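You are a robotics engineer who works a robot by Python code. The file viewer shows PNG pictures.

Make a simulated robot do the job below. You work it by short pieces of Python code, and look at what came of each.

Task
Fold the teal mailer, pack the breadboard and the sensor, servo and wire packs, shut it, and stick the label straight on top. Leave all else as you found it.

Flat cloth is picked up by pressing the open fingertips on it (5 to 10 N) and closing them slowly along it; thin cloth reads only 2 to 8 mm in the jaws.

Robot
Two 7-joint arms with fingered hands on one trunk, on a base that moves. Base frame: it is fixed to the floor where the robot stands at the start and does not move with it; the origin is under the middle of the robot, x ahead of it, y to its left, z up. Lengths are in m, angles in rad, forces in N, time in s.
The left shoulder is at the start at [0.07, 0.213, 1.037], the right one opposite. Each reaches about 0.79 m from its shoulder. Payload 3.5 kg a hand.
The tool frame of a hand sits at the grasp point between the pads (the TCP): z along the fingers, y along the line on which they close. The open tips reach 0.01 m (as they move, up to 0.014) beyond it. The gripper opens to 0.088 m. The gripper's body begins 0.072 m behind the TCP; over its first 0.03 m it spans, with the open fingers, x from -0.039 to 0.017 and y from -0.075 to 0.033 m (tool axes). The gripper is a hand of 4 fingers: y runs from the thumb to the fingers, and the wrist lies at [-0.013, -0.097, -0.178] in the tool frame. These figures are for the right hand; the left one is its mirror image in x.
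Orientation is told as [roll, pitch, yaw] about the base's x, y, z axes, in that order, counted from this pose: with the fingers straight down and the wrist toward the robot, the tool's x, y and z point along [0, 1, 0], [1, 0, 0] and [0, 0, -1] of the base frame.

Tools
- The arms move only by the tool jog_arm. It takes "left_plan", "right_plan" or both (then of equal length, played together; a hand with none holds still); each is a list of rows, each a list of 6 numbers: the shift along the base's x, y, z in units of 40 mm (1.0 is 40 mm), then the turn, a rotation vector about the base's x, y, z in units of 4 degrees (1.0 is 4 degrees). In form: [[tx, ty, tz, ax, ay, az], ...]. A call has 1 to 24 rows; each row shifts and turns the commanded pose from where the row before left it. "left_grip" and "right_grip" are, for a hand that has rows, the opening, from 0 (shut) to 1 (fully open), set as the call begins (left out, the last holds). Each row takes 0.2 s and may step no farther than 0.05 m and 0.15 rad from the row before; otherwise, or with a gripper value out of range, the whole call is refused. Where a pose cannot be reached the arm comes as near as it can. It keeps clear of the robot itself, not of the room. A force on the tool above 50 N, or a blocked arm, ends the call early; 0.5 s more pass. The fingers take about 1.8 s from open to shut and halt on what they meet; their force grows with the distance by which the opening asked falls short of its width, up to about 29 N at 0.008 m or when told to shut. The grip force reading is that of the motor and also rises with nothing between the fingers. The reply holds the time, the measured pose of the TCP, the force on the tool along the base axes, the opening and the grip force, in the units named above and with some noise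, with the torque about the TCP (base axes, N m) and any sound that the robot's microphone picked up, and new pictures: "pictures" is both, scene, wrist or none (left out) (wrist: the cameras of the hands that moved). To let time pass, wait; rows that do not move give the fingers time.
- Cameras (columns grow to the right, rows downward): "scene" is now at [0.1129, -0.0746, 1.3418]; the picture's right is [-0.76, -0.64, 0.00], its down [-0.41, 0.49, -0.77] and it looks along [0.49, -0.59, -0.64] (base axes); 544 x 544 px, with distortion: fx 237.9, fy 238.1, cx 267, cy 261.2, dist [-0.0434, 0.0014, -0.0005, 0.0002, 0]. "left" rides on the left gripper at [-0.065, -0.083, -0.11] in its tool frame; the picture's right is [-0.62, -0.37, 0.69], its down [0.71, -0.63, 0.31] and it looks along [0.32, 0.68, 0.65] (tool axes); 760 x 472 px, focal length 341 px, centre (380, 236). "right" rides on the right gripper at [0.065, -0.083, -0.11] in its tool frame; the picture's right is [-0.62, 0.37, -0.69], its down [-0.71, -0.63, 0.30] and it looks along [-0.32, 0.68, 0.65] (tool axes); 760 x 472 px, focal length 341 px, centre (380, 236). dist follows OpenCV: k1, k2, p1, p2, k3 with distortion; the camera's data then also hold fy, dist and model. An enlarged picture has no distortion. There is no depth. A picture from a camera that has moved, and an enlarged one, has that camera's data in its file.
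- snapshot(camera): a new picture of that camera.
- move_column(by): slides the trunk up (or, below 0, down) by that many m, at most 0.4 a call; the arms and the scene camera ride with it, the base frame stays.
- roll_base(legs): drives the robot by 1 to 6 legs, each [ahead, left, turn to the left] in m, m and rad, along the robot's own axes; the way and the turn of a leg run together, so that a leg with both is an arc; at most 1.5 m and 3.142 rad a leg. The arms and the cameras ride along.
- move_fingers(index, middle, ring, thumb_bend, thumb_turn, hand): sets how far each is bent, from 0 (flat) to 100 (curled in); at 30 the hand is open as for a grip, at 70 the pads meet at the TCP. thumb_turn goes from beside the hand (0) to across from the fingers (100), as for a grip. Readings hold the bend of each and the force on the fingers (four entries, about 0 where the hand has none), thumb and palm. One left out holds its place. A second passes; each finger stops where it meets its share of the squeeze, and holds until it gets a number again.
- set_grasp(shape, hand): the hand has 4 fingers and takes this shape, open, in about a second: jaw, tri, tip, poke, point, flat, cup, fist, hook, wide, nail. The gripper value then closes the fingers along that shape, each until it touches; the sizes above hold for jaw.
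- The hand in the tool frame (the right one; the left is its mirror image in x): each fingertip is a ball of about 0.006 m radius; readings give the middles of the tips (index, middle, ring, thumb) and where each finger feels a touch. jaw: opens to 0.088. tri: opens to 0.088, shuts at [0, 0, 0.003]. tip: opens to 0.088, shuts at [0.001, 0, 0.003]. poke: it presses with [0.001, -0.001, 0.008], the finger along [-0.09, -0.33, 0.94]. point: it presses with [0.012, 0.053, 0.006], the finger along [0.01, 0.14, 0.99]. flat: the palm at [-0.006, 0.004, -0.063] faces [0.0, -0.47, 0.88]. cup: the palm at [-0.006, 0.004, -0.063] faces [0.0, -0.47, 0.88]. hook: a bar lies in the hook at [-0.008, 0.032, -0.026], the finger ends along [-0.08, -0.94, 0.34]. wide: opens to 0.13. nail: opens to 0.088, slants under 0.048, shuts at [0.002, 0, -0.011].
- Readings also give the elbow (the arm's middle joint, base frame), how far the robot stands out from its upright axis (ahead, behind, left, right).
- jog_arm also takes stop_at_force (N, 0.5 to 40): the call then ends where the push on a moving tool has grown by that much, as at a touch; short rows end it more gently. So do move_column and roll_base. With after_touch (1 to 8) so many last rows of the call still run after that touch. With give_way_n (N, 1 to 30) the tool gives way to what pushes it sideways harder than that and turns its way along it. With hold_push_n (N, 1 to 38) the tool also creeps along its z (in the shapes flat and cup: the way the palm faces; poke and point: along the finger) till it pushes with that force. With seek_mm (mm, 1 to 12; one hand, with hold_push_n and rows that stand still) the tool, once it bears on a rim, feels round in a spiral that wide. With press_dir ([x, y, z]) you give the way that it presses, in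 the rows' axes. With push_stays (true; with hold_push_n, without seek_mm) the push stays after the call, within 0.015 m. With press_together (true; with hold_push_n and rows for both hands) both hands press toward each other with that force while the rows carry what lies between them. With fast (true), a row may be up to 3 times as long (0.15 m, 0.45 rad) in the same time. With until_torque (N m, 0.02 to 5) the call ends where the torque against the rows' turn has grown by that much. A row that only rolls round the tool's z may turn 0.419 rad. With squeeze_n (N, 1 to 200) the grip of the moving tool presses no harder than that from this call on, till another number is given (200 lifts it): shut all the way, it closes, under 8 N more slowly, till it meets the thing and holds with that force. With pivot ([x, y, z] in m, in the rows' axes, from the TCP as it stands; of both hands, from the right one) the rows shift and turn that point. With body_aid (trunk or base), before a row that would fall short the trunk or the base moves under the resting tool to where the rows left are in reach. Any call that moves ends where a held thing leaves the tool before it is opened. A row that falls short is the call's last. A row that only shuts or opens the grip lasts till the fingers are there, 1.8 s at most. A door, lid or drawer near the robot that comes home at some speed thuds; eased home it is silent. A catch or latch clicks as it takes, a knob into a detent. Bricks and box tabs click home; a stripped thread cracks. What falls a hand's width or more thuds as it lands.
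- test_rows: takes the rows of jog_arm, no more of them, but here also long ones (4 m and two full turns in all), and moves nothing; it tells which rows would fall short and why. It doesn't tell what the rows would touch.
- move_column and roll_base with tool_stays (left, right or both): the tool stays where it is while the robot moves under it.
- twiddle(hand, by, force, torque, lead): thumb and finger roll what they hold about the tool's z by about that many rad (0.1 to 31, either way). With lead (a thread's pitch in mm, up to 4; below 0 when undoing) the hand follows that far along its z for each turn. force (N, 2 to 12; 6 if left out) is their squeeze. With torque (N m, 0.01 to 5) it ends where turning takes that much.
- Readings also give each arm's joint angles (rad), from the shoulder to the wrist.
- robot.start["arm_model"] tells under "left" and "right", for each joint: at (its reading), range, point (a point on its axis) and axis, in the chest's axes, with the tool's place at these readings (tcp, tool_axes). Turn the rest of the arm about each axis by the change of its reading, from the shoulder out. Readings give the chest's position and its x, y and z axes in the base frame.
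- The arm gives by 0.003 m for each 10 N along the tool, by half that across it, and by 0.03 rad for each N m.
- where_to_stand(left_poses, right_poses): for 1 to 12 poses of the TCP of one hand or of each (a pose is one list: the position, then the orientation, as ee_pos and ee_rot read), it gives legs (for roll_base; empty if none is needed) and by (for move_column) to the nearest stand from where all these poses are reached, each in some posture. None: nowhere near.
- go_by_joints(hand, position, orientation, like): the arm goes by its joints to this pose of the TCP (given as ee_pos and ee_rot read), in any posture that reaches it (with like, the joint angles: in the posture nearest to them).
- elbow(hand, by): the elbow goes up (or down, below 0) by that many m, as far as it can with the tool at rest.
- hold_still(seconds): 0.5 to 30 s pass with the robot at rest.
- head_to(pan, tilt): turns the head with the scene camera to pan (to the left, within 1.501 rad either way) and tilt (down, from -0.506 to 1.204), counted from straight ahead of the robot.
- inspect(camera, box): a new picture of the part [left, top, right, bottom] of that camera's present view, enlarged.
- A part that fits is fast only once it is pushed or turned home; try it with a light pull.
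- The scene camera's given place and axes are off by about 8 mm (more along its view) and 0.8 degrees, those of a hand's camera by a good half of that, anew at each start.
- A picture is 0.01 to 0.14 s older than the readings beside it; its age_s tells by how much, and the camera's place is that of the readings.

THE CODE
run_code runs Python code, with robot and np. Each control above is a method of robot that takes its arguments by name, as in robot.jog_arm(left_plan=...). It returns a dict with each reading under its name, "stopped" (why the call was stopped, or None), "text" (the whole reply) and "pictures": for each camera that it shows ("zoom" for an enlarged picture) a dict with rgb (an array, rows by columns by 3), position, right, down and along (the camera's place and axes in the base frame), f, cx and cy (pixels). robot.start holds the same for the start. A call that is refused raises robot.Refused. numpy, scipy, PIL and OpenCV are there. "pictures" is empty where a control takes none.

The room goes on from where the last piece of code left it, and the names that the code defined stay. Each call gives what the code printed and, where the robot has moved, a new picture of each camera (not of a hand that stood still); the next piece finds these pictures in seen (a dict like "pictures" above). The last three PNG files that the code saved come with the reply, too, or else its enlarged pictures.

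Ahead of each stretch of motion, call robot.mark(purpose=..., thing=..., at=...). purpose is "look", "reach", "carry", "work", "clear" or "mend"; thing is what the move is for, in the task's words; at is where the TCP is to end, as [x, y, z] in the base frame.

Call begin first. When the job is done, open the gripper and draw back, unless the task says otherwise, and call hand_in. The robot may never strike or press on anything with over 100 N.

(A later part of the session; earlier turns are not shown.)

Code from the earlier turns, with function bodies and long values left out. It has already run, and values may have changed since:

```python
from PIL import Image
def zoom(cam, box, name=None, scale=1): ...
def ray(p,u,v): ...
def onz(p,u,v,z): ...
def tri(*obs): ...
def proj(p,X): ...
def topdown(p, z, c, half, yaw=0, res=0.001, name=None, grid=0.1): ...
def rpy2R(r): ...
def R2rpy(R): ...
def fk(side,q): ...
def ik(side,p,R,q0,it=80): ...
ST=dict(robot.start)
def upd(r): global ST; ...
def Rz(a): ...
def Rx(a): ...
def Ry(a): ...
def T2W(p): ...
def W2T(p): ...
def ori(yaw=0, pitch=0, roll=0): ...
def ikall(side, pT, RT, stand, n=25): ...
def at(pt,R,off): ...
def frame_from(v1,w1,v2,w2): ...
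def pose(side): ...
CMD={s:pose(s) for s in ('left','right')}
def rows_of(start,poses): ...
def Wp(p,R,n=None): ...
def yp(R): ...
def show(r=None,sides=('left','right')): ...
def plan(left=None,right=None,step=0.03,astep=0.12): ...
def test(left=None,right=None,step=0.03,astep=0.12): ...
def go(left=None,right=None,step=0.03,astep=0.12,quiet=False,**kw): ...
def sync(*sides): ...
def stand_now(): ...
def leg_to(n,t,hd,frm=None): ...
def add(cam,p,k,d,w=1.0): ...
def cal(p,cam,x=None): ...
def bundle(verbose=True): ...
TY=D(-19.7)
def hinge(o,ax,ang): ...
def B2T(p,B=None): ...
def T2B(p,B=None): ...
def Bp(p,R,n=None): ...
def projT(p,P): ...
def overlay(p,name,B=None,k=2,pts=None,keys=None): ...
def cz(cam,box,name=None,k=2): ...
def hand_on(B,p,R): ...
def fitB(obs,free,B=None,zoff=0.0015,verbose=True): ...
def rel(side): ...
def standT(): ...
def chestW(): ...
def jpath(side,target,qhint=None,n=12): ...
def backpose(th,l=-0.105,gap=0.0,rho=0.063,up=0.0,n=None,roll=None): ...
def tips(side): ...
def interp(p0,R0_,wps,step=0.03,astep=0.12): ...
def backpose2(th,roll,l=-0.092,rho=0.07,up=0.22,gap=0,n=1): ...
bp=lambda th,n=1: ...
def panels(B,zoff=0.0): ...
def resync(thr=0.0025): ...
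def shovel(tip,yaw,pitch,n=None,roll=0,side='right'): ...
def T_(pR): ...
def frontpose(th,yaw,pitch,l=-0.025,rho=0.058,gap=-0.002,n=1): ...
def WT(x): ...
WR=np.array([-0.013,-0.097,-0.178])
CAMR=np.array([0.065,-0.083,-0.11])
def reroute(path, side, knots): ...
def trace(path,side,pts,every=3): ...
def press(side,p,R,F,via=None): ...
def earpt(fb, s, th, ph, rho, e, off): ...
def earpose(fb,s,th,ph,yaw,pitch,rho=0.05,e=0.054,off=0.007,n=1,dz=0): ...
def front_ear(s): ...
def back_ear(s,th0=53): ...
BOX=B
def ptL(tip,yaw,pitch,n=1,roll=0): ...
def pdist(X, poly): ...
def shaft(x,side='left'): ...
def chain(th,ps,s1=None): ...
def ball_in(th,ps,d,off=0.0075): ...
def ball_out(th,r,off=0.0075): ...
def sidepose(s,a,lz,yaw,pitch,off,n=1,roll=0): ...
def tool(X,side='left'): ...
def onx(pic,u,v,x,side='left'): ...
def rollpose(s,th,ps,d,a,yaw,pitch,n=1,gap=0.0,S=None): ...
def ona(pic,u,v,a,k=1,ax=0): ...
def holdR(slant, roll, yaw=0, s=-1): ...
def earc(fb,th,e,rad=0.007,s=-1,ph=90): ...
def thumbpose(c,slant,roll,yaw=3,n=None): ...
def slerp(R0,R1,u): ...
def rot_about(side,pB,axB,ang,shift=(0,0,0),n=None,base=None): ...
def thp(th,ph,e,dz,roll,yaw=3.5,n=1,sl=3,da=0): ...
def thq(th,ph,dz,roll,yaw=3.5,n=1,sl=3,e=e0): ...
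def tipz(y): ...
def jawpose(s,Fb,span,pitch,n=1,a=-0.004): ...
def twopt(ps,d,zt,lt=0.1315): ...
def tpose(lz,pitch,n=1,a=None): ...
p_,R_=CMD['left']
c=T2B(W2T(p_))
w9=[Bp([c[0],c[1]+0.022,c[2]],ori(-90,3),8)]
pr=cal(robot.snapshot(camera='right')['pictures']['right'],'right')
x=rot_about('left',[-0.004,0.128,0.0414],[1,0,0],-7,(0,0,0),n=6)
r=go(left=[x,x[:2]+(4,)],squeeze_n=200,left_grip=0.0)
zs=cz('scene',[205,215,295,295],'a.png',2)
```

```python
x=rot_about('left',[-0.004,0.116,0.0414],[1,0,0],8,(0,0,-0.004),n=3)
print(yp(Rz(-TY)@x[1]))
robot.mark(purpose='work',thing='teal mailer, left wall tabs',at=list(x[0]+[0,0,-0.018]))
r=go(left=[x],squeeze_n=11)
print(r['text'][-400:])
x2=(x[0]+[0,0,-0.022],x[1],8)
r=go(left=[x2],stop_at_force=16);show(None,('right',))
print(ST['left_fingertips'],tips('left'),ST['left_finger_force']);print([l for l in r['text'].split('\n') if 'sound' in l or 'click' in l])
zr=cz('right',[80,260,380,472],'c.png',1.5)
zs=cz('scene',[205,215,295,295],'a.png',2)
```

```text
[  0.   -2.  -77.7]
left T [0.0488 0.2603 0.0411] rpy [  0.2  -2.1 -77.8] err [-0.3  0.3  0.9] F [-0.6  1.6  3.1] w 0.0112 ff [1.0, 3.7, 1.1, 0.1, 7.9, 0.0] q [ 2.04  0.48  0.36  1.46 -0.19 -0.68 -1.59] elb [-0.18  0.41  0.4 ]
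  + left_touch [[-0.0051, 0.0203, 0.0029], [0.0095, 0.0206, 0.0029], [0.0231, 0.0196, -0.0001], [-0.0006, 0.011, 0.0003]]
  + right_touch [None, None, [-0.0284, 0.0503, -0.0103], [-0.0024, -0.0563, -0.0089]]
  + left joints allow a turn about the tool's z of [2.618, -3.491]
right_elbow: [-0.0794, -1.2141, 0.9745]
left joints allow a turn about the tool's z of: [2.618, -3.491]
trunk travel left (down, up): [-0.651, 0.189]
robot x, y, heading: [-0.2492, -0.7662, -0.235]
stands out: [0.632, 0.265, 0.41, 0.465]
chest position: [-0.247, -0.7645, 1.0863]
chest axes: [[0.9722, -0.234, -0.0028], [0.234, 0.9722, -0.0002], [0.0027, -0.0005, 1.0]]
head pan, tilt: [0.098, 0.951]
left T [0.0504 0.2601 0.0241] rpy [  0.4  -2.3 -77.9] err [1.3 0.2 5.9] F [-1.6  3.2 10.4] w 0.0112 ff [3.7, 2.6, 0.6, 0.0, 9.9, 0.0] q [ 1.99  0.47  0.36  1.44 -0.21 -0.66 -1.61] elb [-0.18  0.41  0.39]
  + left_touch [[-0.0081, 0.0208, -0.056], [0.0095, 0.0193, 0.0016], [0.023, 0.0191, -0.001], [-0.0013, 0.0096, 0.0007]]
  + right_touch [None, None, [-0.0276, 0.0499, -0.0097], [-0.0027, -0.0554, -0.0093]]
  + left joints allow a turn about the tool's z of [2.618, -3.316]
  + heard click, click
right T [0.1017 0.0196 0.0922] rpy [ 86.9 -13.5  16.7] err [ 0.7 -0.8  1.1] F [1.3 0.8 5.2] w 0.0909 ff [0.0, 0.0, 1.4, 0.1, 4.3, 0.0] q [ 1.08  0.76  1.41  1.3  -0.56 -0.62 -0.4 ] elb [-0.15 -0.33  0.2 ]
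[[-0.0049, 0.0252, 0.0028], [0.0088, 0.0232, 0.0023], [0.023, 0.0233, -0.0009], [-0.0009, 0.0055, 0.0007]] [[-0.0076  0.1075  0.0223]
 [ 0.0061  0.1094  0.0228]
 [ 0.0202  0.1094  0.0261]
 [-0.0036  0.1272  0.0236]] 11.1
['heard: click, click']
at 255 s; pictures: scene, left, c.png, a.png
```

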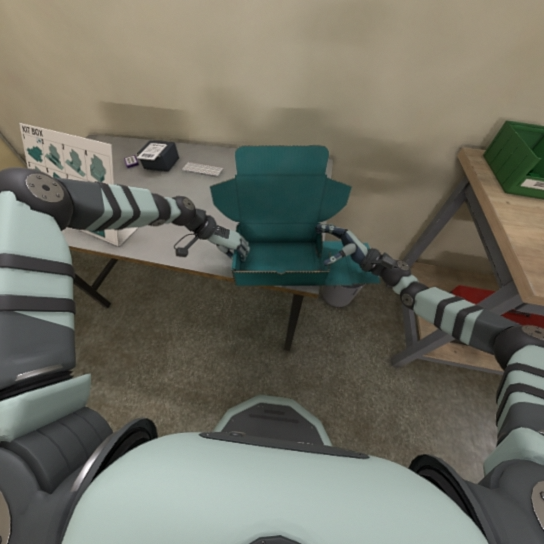

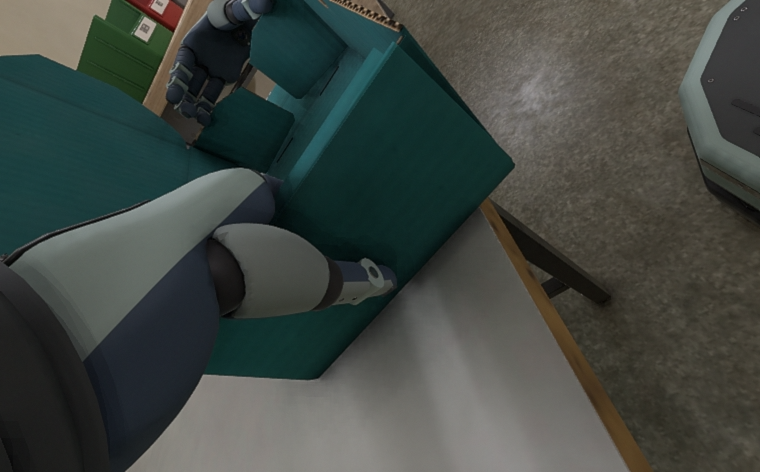

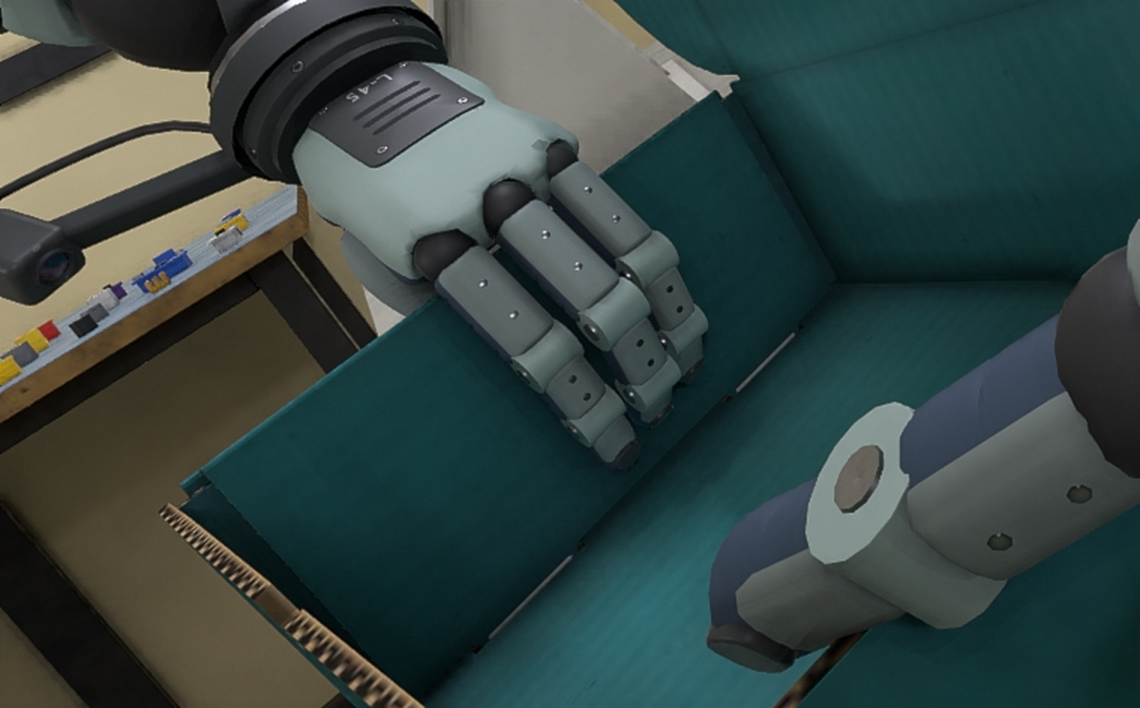

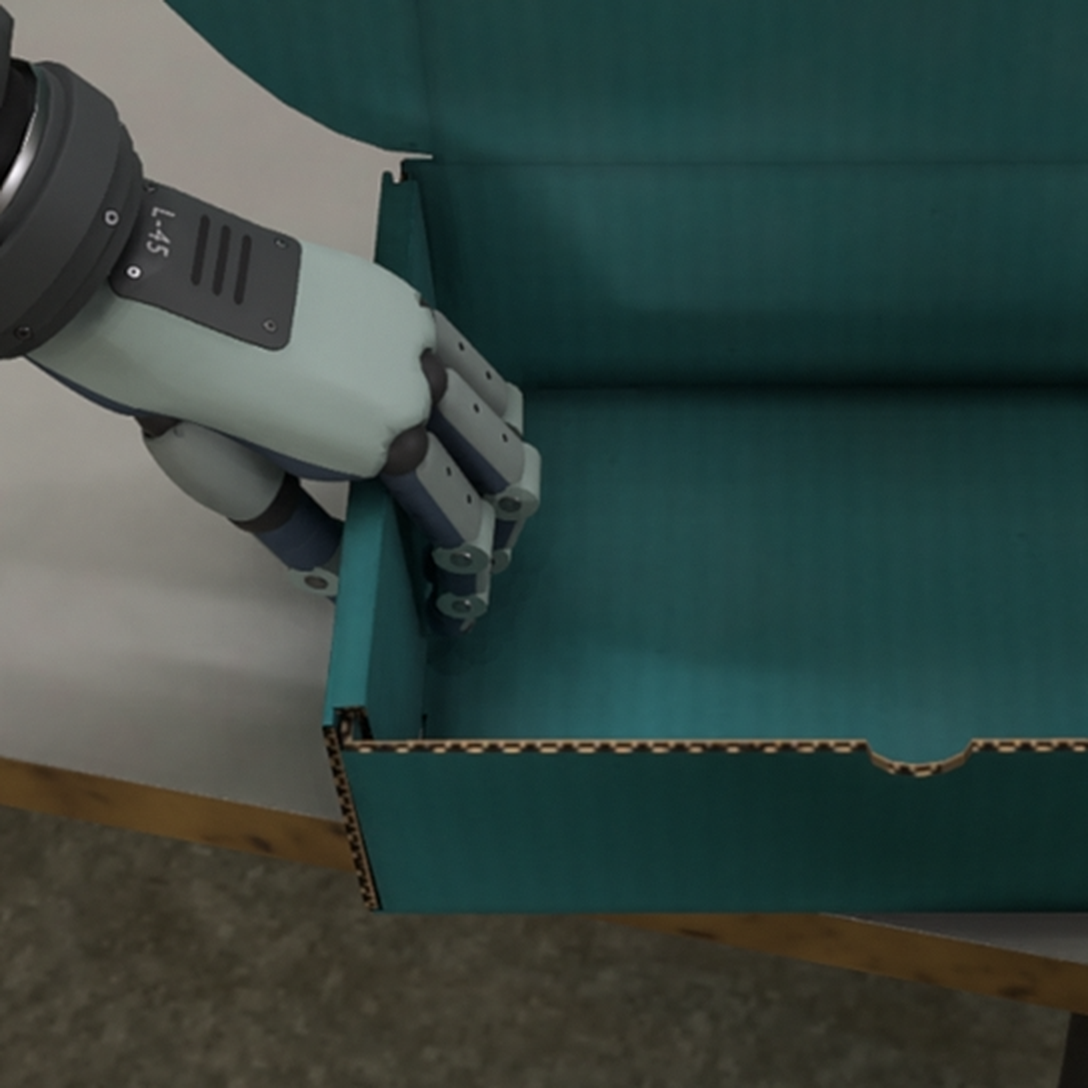

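```python
zs=cz('scene',[190,150,400,310],'a.png',2)
pl=cal(robot.snapshot(camera='left')['pictures']['left'],'left')
JS=np.array([[-0.0044,0.036,0.0034,0.006],[0.009,0.036,0.0027,0.006],[0.0225,0.035,0.0002,0.006],[-0.005,0.040,-0.012,0.008],[0.009,0.043,-0.012,0.0085],[-0.0065,0.040,-0.033,0.009],[0.009,0.046,-0.036,0.0095]])
JM=JS[1,:3]*[-1,1,1]
for nm,a,lz,yw,pt in (('pre',-0.105,(0.275,-0.02),45,55),('under',-0.05,(0.255,-0.04),48,58),('mid',-0.02,ball_in(40,4,0.06),75,54),('up',-0.002,ball_in(90,20,0.066),90,44),('flat',-0.002,ball_in(90,82,0.05),90,15),('in',-0.002,ball_in(90,160,0.04),90,4)):
    x=sidepose(-1,a,lz,yw,pt,JM);pT,RT=WT(x);s=ikall('right',pT,RT,standT(),12)
    print(nm,np.round(lz,3),'wrist',np.round(W2T(x[0]+x[1]@WR),3),[(round(m,2),np.round(q,2),np.round(e,2)) for m,q,e in s[:2]])
```

```text
pre [ 0.275 -0.02 ] wrist [-0.081 -0.351 -0.025] [(np.float64(0.7), array([ 0.45,  1.11,  1.73,  1.35, -0.77, -0.8 , -1.87]), array([-0.27, -0.4 ,  0.17])), (np.float64(0.55), array([ 0.28,  1.11,  2.02,  1.39, -0.55, -0.84, -2.  ]), array([-0.29, -0.41,  0.16]))]
under [ 0.255 -0.04 ] wrist [-0.021 -0.325 -0.057] [(np.float64(0.12), array([ 0.63,  0.65,  1.42,  0.55, -1.35, -0.85, -1.23]), array([-0.21, -0.3 ,  0.1 ])), (np.float64(0.07), array([ 0.62,  0.61,  1.43,  0.47, -1.39, -0.87, -1.17]), array([-0.21, -0.29,  0.1 ]))]
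mid [0.237 0.093] wrist [ 0.105 -0.329  0.091] [(np.float64(0.41), array([ 0.97,  0.66,  1.66,  0.55, -1.05, -1.54, -1.06]), array([-0.15, -0.3 ,  0.17])), (np.float64(0.26), array([ 0.94,  0.53,  1.87,  0.35, -1.17, -1.75, -0.91]), array([-0.14, -0.26,  0.16]))]
up [0.107 0.151] wrist [ 0.153 -0.189  0.189] [(np.float64(0.74), array([ 1.42,  0.64,  1.55,  0.99,  0.52, -1.27, -2.24]), array([-0.11, -0.29,  0.27])), (np.float64(0.59), array([ 1.44,  0.57,  1.07,  0.86, -0.88, -1.27, -1.15]), array([-0.1 , -0.27,  0.26]))]
flat [0.071 0.1  ] wrist [ 0.135 -0.109  0.24 ] [(np.float64(0.89), array([ 1.82,  0.49,  0.87,  1.23,  0.11, -0.96, -1.82]), array([-0.09, -0.25,  0.36])), (np.float64(0.85), array([ 1.87,  0.45,  0.7 ,  1.22, -0.16, -0.96, -1.64]), array([-0.09, -0.24,  0.37]))]
in [0.097 0.047] wrist [ 0.134 -0.105  0.218] [(np.float64(0.68), array([ 1.91,  0.28,  0.34,  1.17, -0.46, -0.87, -1.45]), array([-0.09, -0.2 ,  0.38])), (np.float64(0.66), array([ 1.9 ,  0.26,  0.3 ,  1.16, -0.51, -0.86, -1.41]), array([-0.09, -0.2 ,  0.38]))]
at 255 s; pictures: a.png
```

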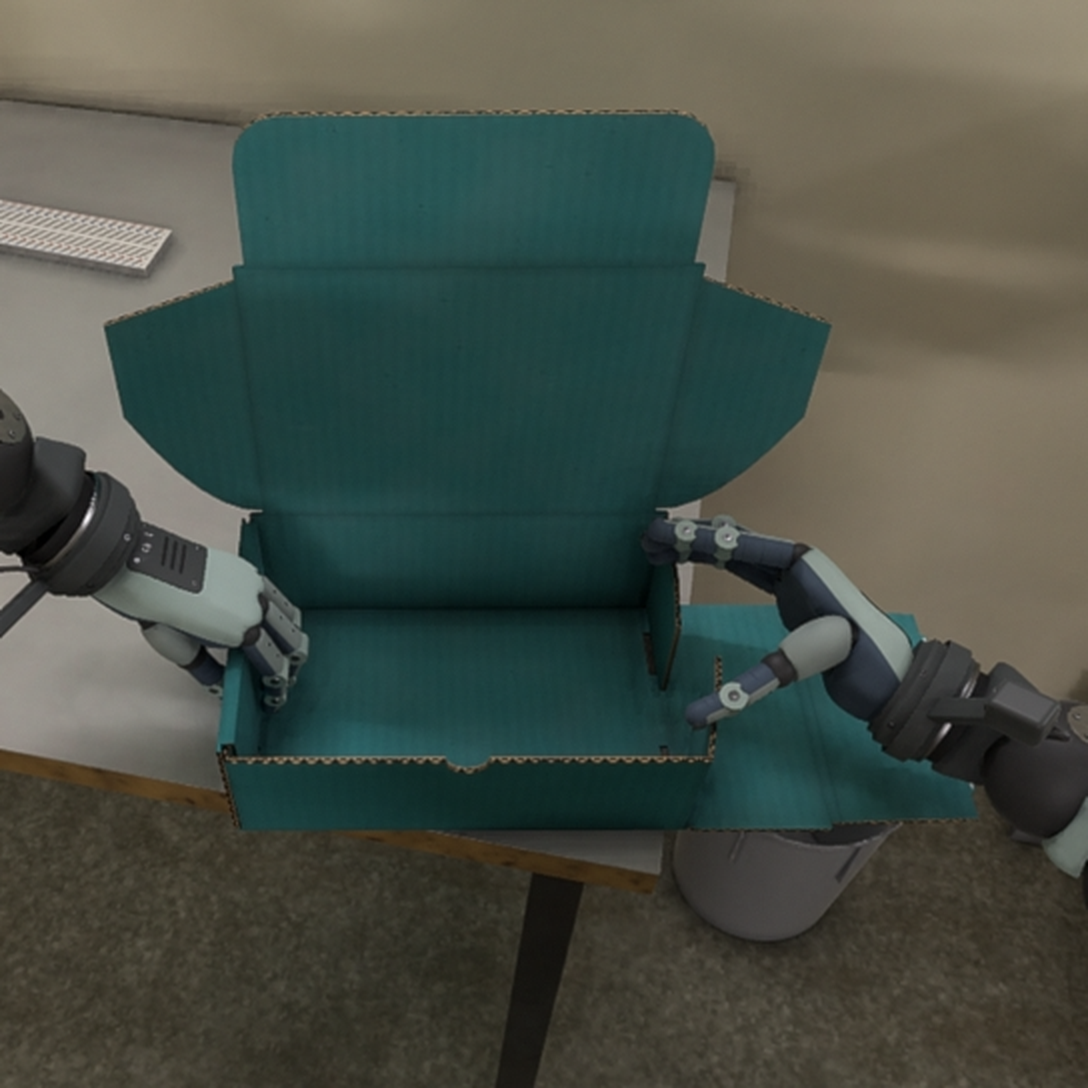

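```python
B=fitB([(zs,2,'flL',5,(104,326)),(zs,2,'flR',5,(831,325)),(zs,2,'iR',3,(976,818)),(zs,2,'f',3,(713,760)),(zs,2,'f',2,(226,760)),(zs,2,'base',0,(693,829)),(zs,2,'base',1,(241,829))],['n','t','yaw','f','b'],dict(BOX,f=86,b=86,oL=90,iL=180),zoff=0)
BOX.update(n=B['n']+0.0005,t=B['t']+0.001,yaw=B['yaw'],f=B['f'],b=B['b'],oL=90,iL=180,efL=90,ebL=90,efR=75,ebR=88)
wa=[sidepose(-1,-0.112,(0.245,-0.012),35,48,JM),sidepose(-1,-0.095,(0.24,-0.042),35,50,JM),sidepose(-1,-0.055,(0.232,-0.04),35,52,JM)]
wb=[rollpose(-1,*x,S=JS) for x in ((10,0,0.024,-0.052,37,52),(20,0,0.030,-0.046,41,52),(30,2,0.038,-0.04,46,52),(40,4,0.046,-0.032,53,51),(50,6,0.054,-0.024,61,50),(60,8,0.061,-0.016,70,49),(70,10,0.066,-0.009,79,48),(80,12,0.068,-0.005,86,46),(89,17,0.067,-0.004,90,44),(91,28,0.064,-0.004,90,40),(91,40,0.061,-0.004,90,35),(91,52,0.057,-0.004,90,29),(91,64,0.054,-0.004,90,23),(91,76,0.051,-0.004,90,17),(91,88,0.048,-0.004,90,12),(90,102,0.045,-0.004,90,8),(90,116,0.044,-0.004,90,6),(90,130,0.043,-0.004,90,4),(90,144,0.043,-0.004,90,3),(90,158,0.044,-0.004,90,3))]
for x in wa+wb:
    pT,RT=WT(x);s=ikall('right',pT,RT,standT(),4)
    print(np.round(T2B(W2T(x[0]+x[1]@JM)),3),'th',np.round(T2B(W2T(x[0]+x[1]@np.array([0,-0.036,0.003]))),3),'wr',np.round(W2T(x[0]+x[1]@WR),3),[(round(float(m),2),np.round(q,1).tolist()) for m,q,e in s[:1]])
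```

```text
fit {'n': 0.082, 't': 0.1255, 'yaw': 12.5618, 'f': 86.0291, 'b': 86.0495} res [ 1.6  1.  -0.3 -0.5  1.3 -0.1 -0.2 -0.2  0.7  0.3 -2.5 -0.2 -0.6  0.2]
[-0.112 -0.245 -0.012] th [-0.156 -0.265 -0.066] wr [-0.121 -0.304  0.01 ] [(0.25, [1.3, 1.1, 0.5, 1.7, -1.2, -0.2, -1.8])]
[-0.095 -0.24  -0.042] th [-0.138 -0.259 -0.097] wr [-0.106 -0.296 -0.028] [(0.02, [2.9, 2.4, -0.2, 1.6, 0.3, -0.5, -2.6])]
[-0.055 -0.232 -0.04 ] th [-0.096 -0.25  -0.097] wr [-0.069 -0.28  -0.034] []
[-0.052 -0.238 -0.019] th [-0.093 -0.257 -0.076] wr [-0.059 -0.29  -0.012] [(0.16, [1.2, 0.9, 0.6, 1.3, -1.3, -0.2, -1.6])]
[-0.046 -0.244  0.008] th [-0.085 -0.266 -0.049] wr [-0.039 -0.304  0.014] [(0.2, [1.2, 0.9, 0.6, 1.3, -1.3, -0.3, -1.5])]
[-0.04  -0.245  0.04 ] th [-0.077 -0.27  -0.017] wr [-0.017 -0.314  0.047] [(0.21, [1.4, 0.9, 0.5, 1.3, -1.3, -0.3, -1.4])]
[-0.032 -0.237  0.073] th [-0.066 -0.267  0.017] wr [ 0.014 -0.317  0.083] [(0.55, [1.4, 1.0, 0.8, 1.4, -0.9, -0.6, -1.5])]
[-0.024 -0.221  0.103] th [-0.054 -0.257  0.048] wr [ 0.048 -0.311  0.117] [(0.11, [1.6, 0.8, 0.4, 1.1, -1.4, -0.5, -1.1])]
[-0.016 -0.2    0.128] th [-0.041 -0.241  0.073] wr [ 0.085 -0.294  0.146] [(0.92, [1.4, 1.0, 1.2, 1.3, -0.5, -1.0, -1.6])]
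[-0.009 -0.174  0.145] th [-0.027 -0.219  0.091] wr [ 0.122 -0.268  0.167] [(0.08, [1.3, 0.6, 1.0, 0.7, -1.4, -1.1, -0.7])]
[-0.005 -0.144  0.154] th [-0.017 -0.193  0.102] wr [ 0.146 -0.235  0.184] [(0.25, [1.3, 0.6, 1.2, 0.6, -1.2, -1.4, -0.8])]
[-0.004 -0.113  0.153] th [-0.013 -0.165  0.103] wr [ 0.155 -0.2    0.191] [(0.29, [1.3, 0.5, 1.2, 0.6, -1.2, -1.4, -0.8])]
[-0.004 -0.097  0.147] th [-0.013 -0.152  0.1  ] wr [ 0.151 -0.181  0.199] [(0.17, [1.4, 0.4, 1.0, 0.6, -1.3, -1.3, -0.8])]
[-0.004 -0.086  0.138] th [-0.013 -0.145  0.096] wr [ 0.147 -0.165  0.21 ] [(0.09, [1.5, 0.4, 0.7, 0.6, -1.4, -1.1, -0.7])]
[-0.004 -0.079  0.127] th [-0.013 -0.141  0.092] wr [ 0.144 -0.149  0.221] [(0.65, [1.7, 0.5, 0.6, 1.0, -0.8, -1.0, -1.2])]
[-0.004 -0.073  0.116] th [-0.013 -0.139  0.088] wr [ 0.14  -0.133  0.23 ] [(0.97, [1.7, 0.6, 1.0, 1.2, 0.1, -1.0, -1.8])]
[-0.004 -0.07   0.105] th [-0.013 -0.139  0.084] wr [ 0.137 -0.118  0.239] [(0.36, [1.5, 0.5, 1.6, 1.0, 1.1, -0.8, -2.5])]
[-0.004 -0.07   0.094] th [-0.013 -0.14   0.079] wr [ 0.134 -0.105  0.243] [(0.09, [1.8, 0.1, -0.2, 0.8, -1.4, -0.6, -0.7])]
[-0.004 -0.073  0.083] th [-0.013 -0.144  0.073] wr [ 0.132 -0.098  0.244] [(0.12, [1.8, 0.0, -0.2, 0.9, -1.3, -0.6, -0.8])]
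[-0.004 -0.075  0.072] th [-0.013 -0.147  0.064] wr [ 0.132 -0.094  0.238] [(0.15, [1.8, 0.0, -0.2, 0.9, -1.3, -0.6, -0.8])]
[-0.004 -0.08   0.062] th [-0.013 -0.152  0.056] wr [ 0.131 -0.093  0.233] [(0.17, [1.8, 0.0, -0.3, 0.9, -1.3, -0.6, -0.8])]
[-0.004 -0.086  0.052] th [-0.013 -0.158  0.048] wr [ 0.132 -0.096  0.226] [(0.19, [1.8, 0.0, -0.3, 0.9, -1.3, -0.6, -0.8])]
[-0.004 -0.094  0.044] th [-0.013 -0.166  0.04 ] wr [ 0.134 -0.104  0.217] [(0.85, [1.8, 0.4, 1.0, 1.2, 0.6, -0.9, -2.2])]
at 255 s; pictures: none, as the robot has not moved
```

```python
p0,R0=CMD['right'];b0=T2B(W2T(p0));print(b0)
lift=[(T2W(B2T(b0+[0,-0.003,0.012])),R0,1),(T2W(B2T(b0+[-0.006,-0.03,0.022])),R0,1)]
wa=[sidepose(-1,-0.112,(0.252,-0.005),46,46,JM),sidepose(-1,-0.098,(0.25,-0.042),46,48,JM),sidepose(-1,-0.058,(0.238,-0.042),46,49,JM)]
b1=T2B(W2T(wa[0][0]));print(b1)
tr=[(T2W(B2T(b)),slerp(R0,wa[0][1],u)) for b,u in ((b0+[-0.03,-0.075,0.018],0.2),(b0+[-0.075,-0.12,-0.01],0.5),(b1+[0.005,0.005,0.055],0.8))]
trace(lift+tr+wa,'right',[[0,0.036,0.003],[-0.023,0.036,0],[0,-0.036,0.003],[-0.039,0.02,-0.07],CAMR],1)
wb=[rollpose(-1,*x,S=JS) for x in ((10,0,0.030,-0.054,47,50),(20,0,0.035,-0.048,49,50),(30,2,0.041,-0.041,52,50),(40,4,0.048,-0.033,57,50),(50,6,0.055,-0.024,63,49),(60,8,0.061,-0.016,71,48),(70,10,0.066,-0.009,79,47),(80,12,0.068,-0.005,86,45),(89,17,0.067,-0.004,90,43),(91,28,0.064,-0.004,90,40),(91,40,0.061,-0.004,90,35),(91,52,0.057,-0.004,90,29),(91,64,0.054,-0.004,90,23),(91,76,0.051,-0.004,90,17),(91,88,0.048,-0.004,90,12),(90,102,0.045,-0.004,90,8),(90,116,0.044,-0.004,90,6),(90,130,0.043,-0.004,90,4),(90,144,0.043,-0.004,90,3),(90,158,0.044,-0.004,90,3))]
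test(right=lift+tr+[x[:2] for x in wa]+wb[:2]);
test(right=lift+tr+[x[:2] for x in wa]+wb);
```

```text
[-0.005  -0.1077  0.0911]
[-0.1372 -0.2651 -0.029 ]
[ 0.03  -0.105  0.111] [ 0.035 -0.109  0.089] [-0.04  -0.11   0.095] [ 0.028 -0.18   0.073] [-0.094 -0.224  0.152]
[ 0.024 -0.132  0.121] [ 0.029 -0.136  0.099] [-0.046 -0.137  0.105] [ 0.022 -0.207  0.083] [-0.1   -0.251  0.162]
[-0.002 -0.176  0.123] [ 0.007 -0.184  0.103] [-0.068 -0.183  0.094] [-0.001 -0.257  0.1  ] [-0.137 -0.283  0.161]
[-0.052 -0.217  0.101] [-0.038 -0.231  0.088] [-0.108 -0.233  0.058] [-0.051 -0.302  0.103] [-0.201 -0.308  0.128]
[-0.109 -0.245  0.049] [-0.094 -0.261  0.045] [-0.153 -0.272 -0.001] [-0.117 -0.324  0.076] [-0.268 -0.322  0.058]
[-0.118 -0.246 -0.005] [-0.103 -0.263 -0.003] [-0.153 -0.282 -0.057] [-0.134 -0.318  0.034] [-0.279 -0.318 -0.012]
[-0.104 -0.244 -0.042] [-0.089 -0.261 -0.04 ] [-0.138 -0.278 -0.096] [-0.121 -0.317 -0.005] [-0.265 -0.316 -0.055]
[-0.064 -0.232 -0.042] [-0.049 -0.249 -0.04 ] [-0.097 -0.266 -0.097] [-0.082 -0.306 -0.006] [-0.225 -0.304 -0.058]
[-0.064 -0.232 -0.042] [-0.049 -0.249 -0.04 ] [-0.097 -0.266 -0.097] [-0.082 -0.306 -0.006] [-0.225 -0.304 -0.058]
TEST {'right': 22} every row is in reach
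right fingertips at the last pose, as now bent (base frame): [[0.212, -1.095, 0.797], [0.223, -1.104, 0.796], [0.23, -1.117, 0.8], [0.161, -1.144, 0.718]]
TEST {'right': 40} every row is in reach
right fingertips at the last pose, as now bent (base frame): [[0.266, -0.948, 0.823], [0.28, -0.949, 0.821], [0.294, -0.951, 0.826], [0.256, -1.054, 0.82]]
at 255 s; pictures: scene
```

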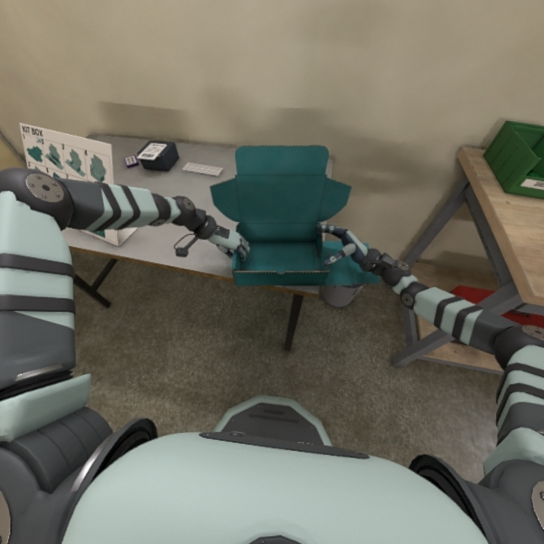

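```python
CMDL=CMD['left']
r=go(left=[CMD['left']+(1,)],squeeze_n=25,quiet=True)
lift=[(T2W(B2T(b0+[0,0.016,0.0])),R0,3),(T2W(B2T(b0+[0,0.012,0.012])),R0,1),(T2W(B2T(b0+[-0.006,-0.02,0.024])),R0,2)]
robot.mark(purpose='clear',thing='teal mailer, right ears',at=list(lift[-1][0]))
r=go(right=lift)
if r['stopped']: r=go(right=lift[1:])
r=upd(robot.set_grasp(shape='jaw',hand='right'));resync()
robot.mark(purpose='reach',thing='teal mailer, right side wall',at=list(wa[1][0]))
r=go(right=tr+[x[:2] for x in wa[:2]],right_grip=0.68,squeeze_n=200,astep=0.14);show(None,('left',))
print(ST['right_fingertips'],tips('right'))
zs=cz('scene',[190,150,420,340]);overlay(zs,'a.png',dict(BOX,efR=87,ebR=88),2)
z2=cz('scene',[330,260,420,350],'b.png',2)
zr=cz('right',[330,130,530,330],'c.png',1.5)
```

```text
STOPPED: stopped in row 6 (right hand): the held thing left the tool; the commanded pose is now the measured one
right T [0.1    0.0259 0.1019] rpy [ 86.9 -13.4  16.8] err [  0.5  26.4 -13.2] F [ 0.9 -0.2 -0.4] w 0.0914 ff [0.0, 0.1, 0.0, 0.1, 0.2, 0.0] q [ 1.12  0.78  1.38  1.35 -0.55 -0.58 -0.4 ] elb [-0.15 -0.33  0.2 ]
  + left_touch [[-0.005, 0.0209, 0.0028], [0.0078, 0.0202, 0.0021], [0.0231, 0.0193, -0.0008], [-0.0011, 0.011, 0.0007]]
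  + right joints allow a turn about the tool's z of [2.443, -0.698]
  + stopped in row 6 (right hand) the held thing left the tool; the commanded pose is now the measured one
right T [0.0988 0.0004 0.1146] rpy [ 86.9 -13.5  16.8] err [-0.6  0.8 -0.5] F [-0.4 -0.   0.5] w 0.0815 ff [0.1, 0.0, 0.0, 0.1, 0.5, 0.0] q [ 1.14  0.85  1.38  1.39 -0.56 -0.61 -0.38] elb [-0.16 -0.34  0.21]
  + left_touch [[-0.0056, 0.0199, 0.0029], [0.0076, 0.0198, 0.002], [0.0231, 0.0189, -0.0008], [-0.0013, 0.0113, -0.0001]]
  + right_touch [None, None, None, [-0.0256, -0.048, -0.007]]
  + right joints allow a turn about the tool's z of [2.443, -0.698]
right T [ 0.0186 -0.1568 -0.0667] rpy [ -0.1 -47.7  58.7] err [-1.3 -0.4  0.2] F [-0.6  0.7 -0.3] w 0.0613 ff [0.0, 0.1, 0.1, 0.0, 0.1, 0.1] q [ 0.97  1.06  0.97  1.37 -1.   -0.55 -1.75] elb [-0.22 -0.39  0.2 ]
  + left_touch [[-0.0044, 0.021, 0.0029], [0.0075, 0.02, 0.0017], [0.0228, 0.0187, -0.001], [-0.0014, 0.0114, 0.0006]]
  + right joints allow a turn about the tool's z of [5.76, -2.094]
left T [0.0509 0.2593 0.0247] rpy [  0.3  -1.8 -78.3] err [ 1.8 -0.7  6.5] F [-0.3  0.1  1.1] w 0.0105 ff [10.5, 7.2, 2.3, 0.0, 19.7, 0.0] q [ 2.    0.46  0.36  1.44 -0.2  -0.67 -1.6 ] elb [-0.18  0.41  0.39]
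[[0.0052, 0.0355, 0.0045], [-0.0087, 0.0363, 0.0027], [-0.0233, 0.0369, -0.0005], [-0.0002, -0.0364, 0.0028]] [[-0.1089 -0.2394 -0.0435]
 [-0.0994 -0.2496 -0.0416]
 [-0.0902 -0.2612 -0.039 ]
 [-0.1393 -0.279  -0.0955]]
at 262 s; pictures: scene, right, a.png, b.png, c.png
```

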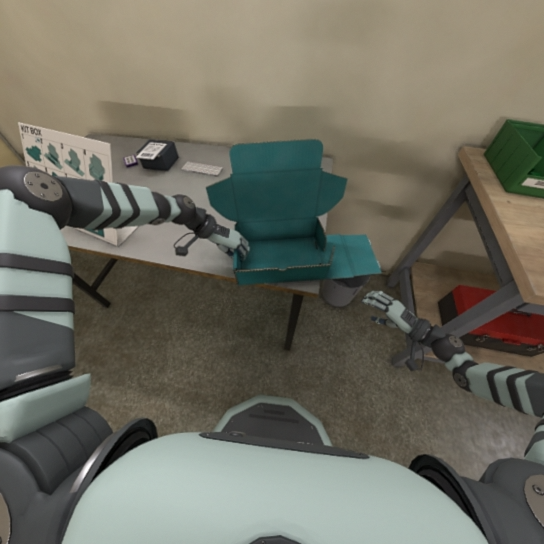

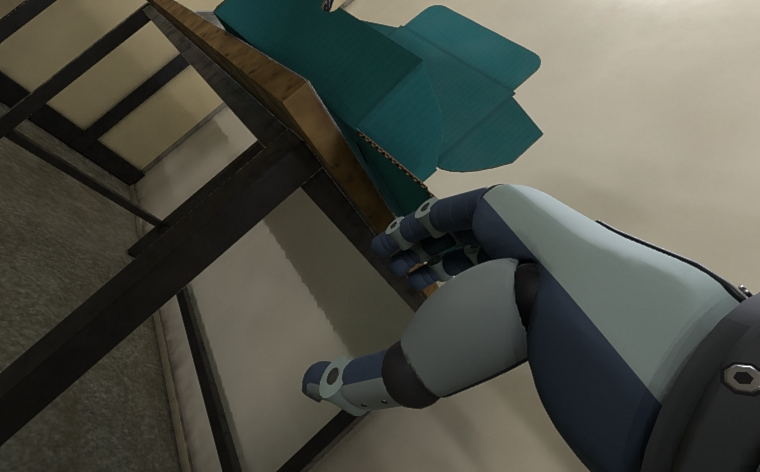

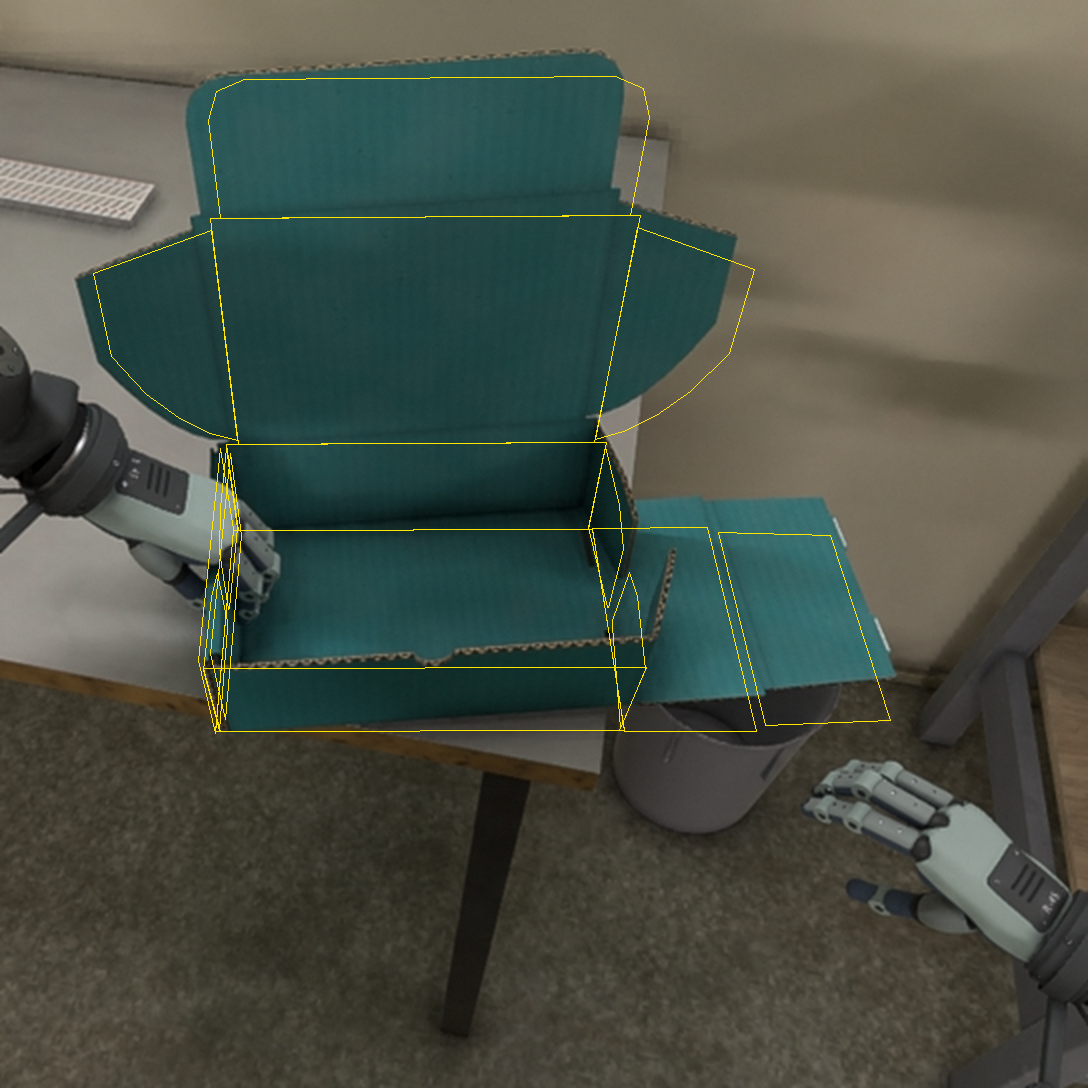

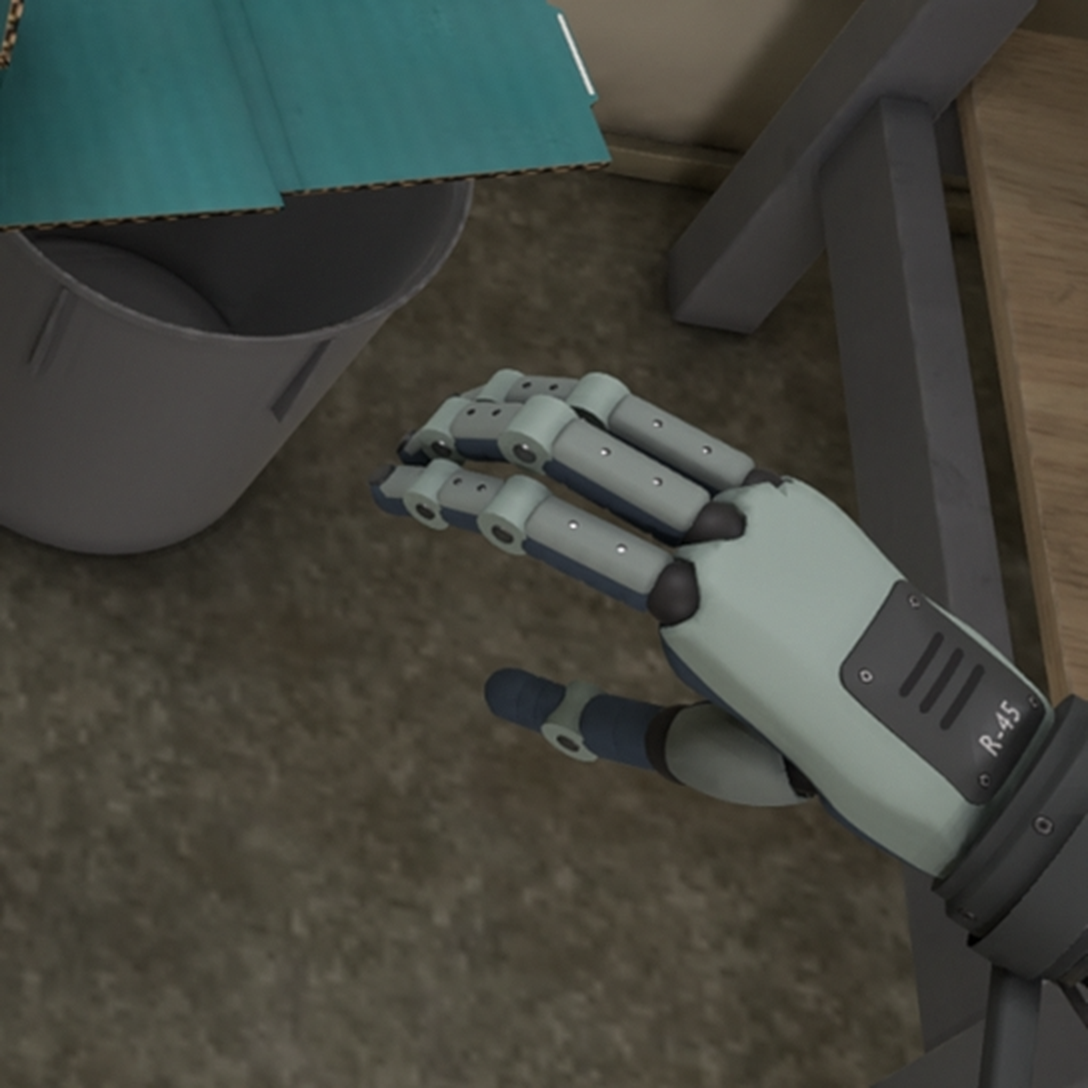

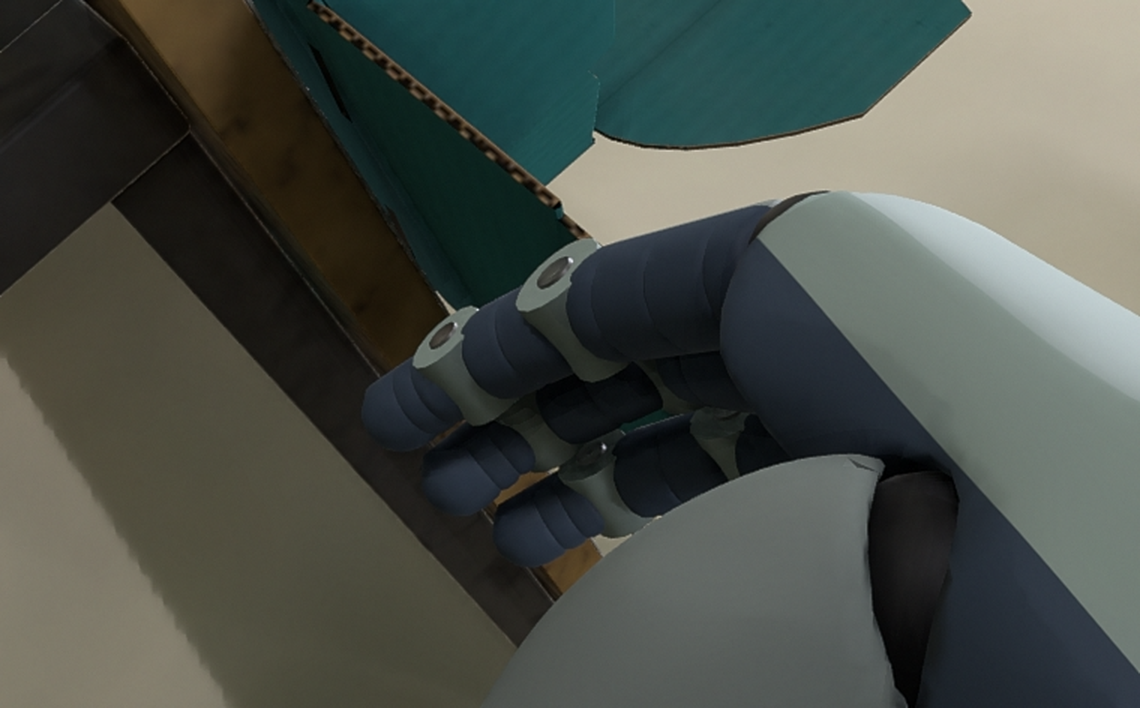

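```python
pr=cal(robot.snapshot(camera='right')['pictures']['right'],'right')
pl=cal(robot.snapshot(camera='left')['pictures']['left'],'left')
B=fitB([(zs,2,'flL',5,(76,279)),(zs,2,'flR',5,(737,236)),(zs,2,'iR',3,(895,676)),(zs,2,'iR',2,(823,498)),(zs,2,'f',3,(655,638)),(zs,2,'f',2,(210,667)),(zs,2,'base',1,(228,732)),(zs,2,'efR',3,(674,550)),(pr,1,'flR',5,(543,133)),(pr,1,'flR',4,(513,163)),(pr,1,'oR',0,(356,129))],['n','t','yaw','f','b','rx','ry','z','efR','oR'],dict(BOX,efR=70),zoff=0)
overlay(zs,'a.png',B,2);overlay(pl,'b.png',B,1.5);overlay(pr,'c.png',B,1.5)
print([np.round(v,4) for v in panels(B)['base']])
```

```text
fit {'n': 0.0901, 't': 0.1255, 'yaw': 16.0512, 'f': 85.835, 'b': 86.3347, 'rx': -1.3502, 'ry': -0.5317, 'z': 0.0047, 'efR': 67.4442, 'oR': -0.5427} res [ 0.5  0.   0.  -0.3  0.2  0.2 -0.  -0.   0.2 -0.3  1.8  0.3 -0.4 -1.   0.1 -0.2 -0.3  0.3 -1.  -1.4 -0.7 -0.4]
[array([ 0.0479, -0.0151,  0.0091]), array([-0.0204,  0.2222,  0.0029]), array([0.1324, 0.2662, 0.0033]), array([0.2007, 0.0289, 0.0095])]
at 262 s; pictures: a.png, b.png, c.png
```

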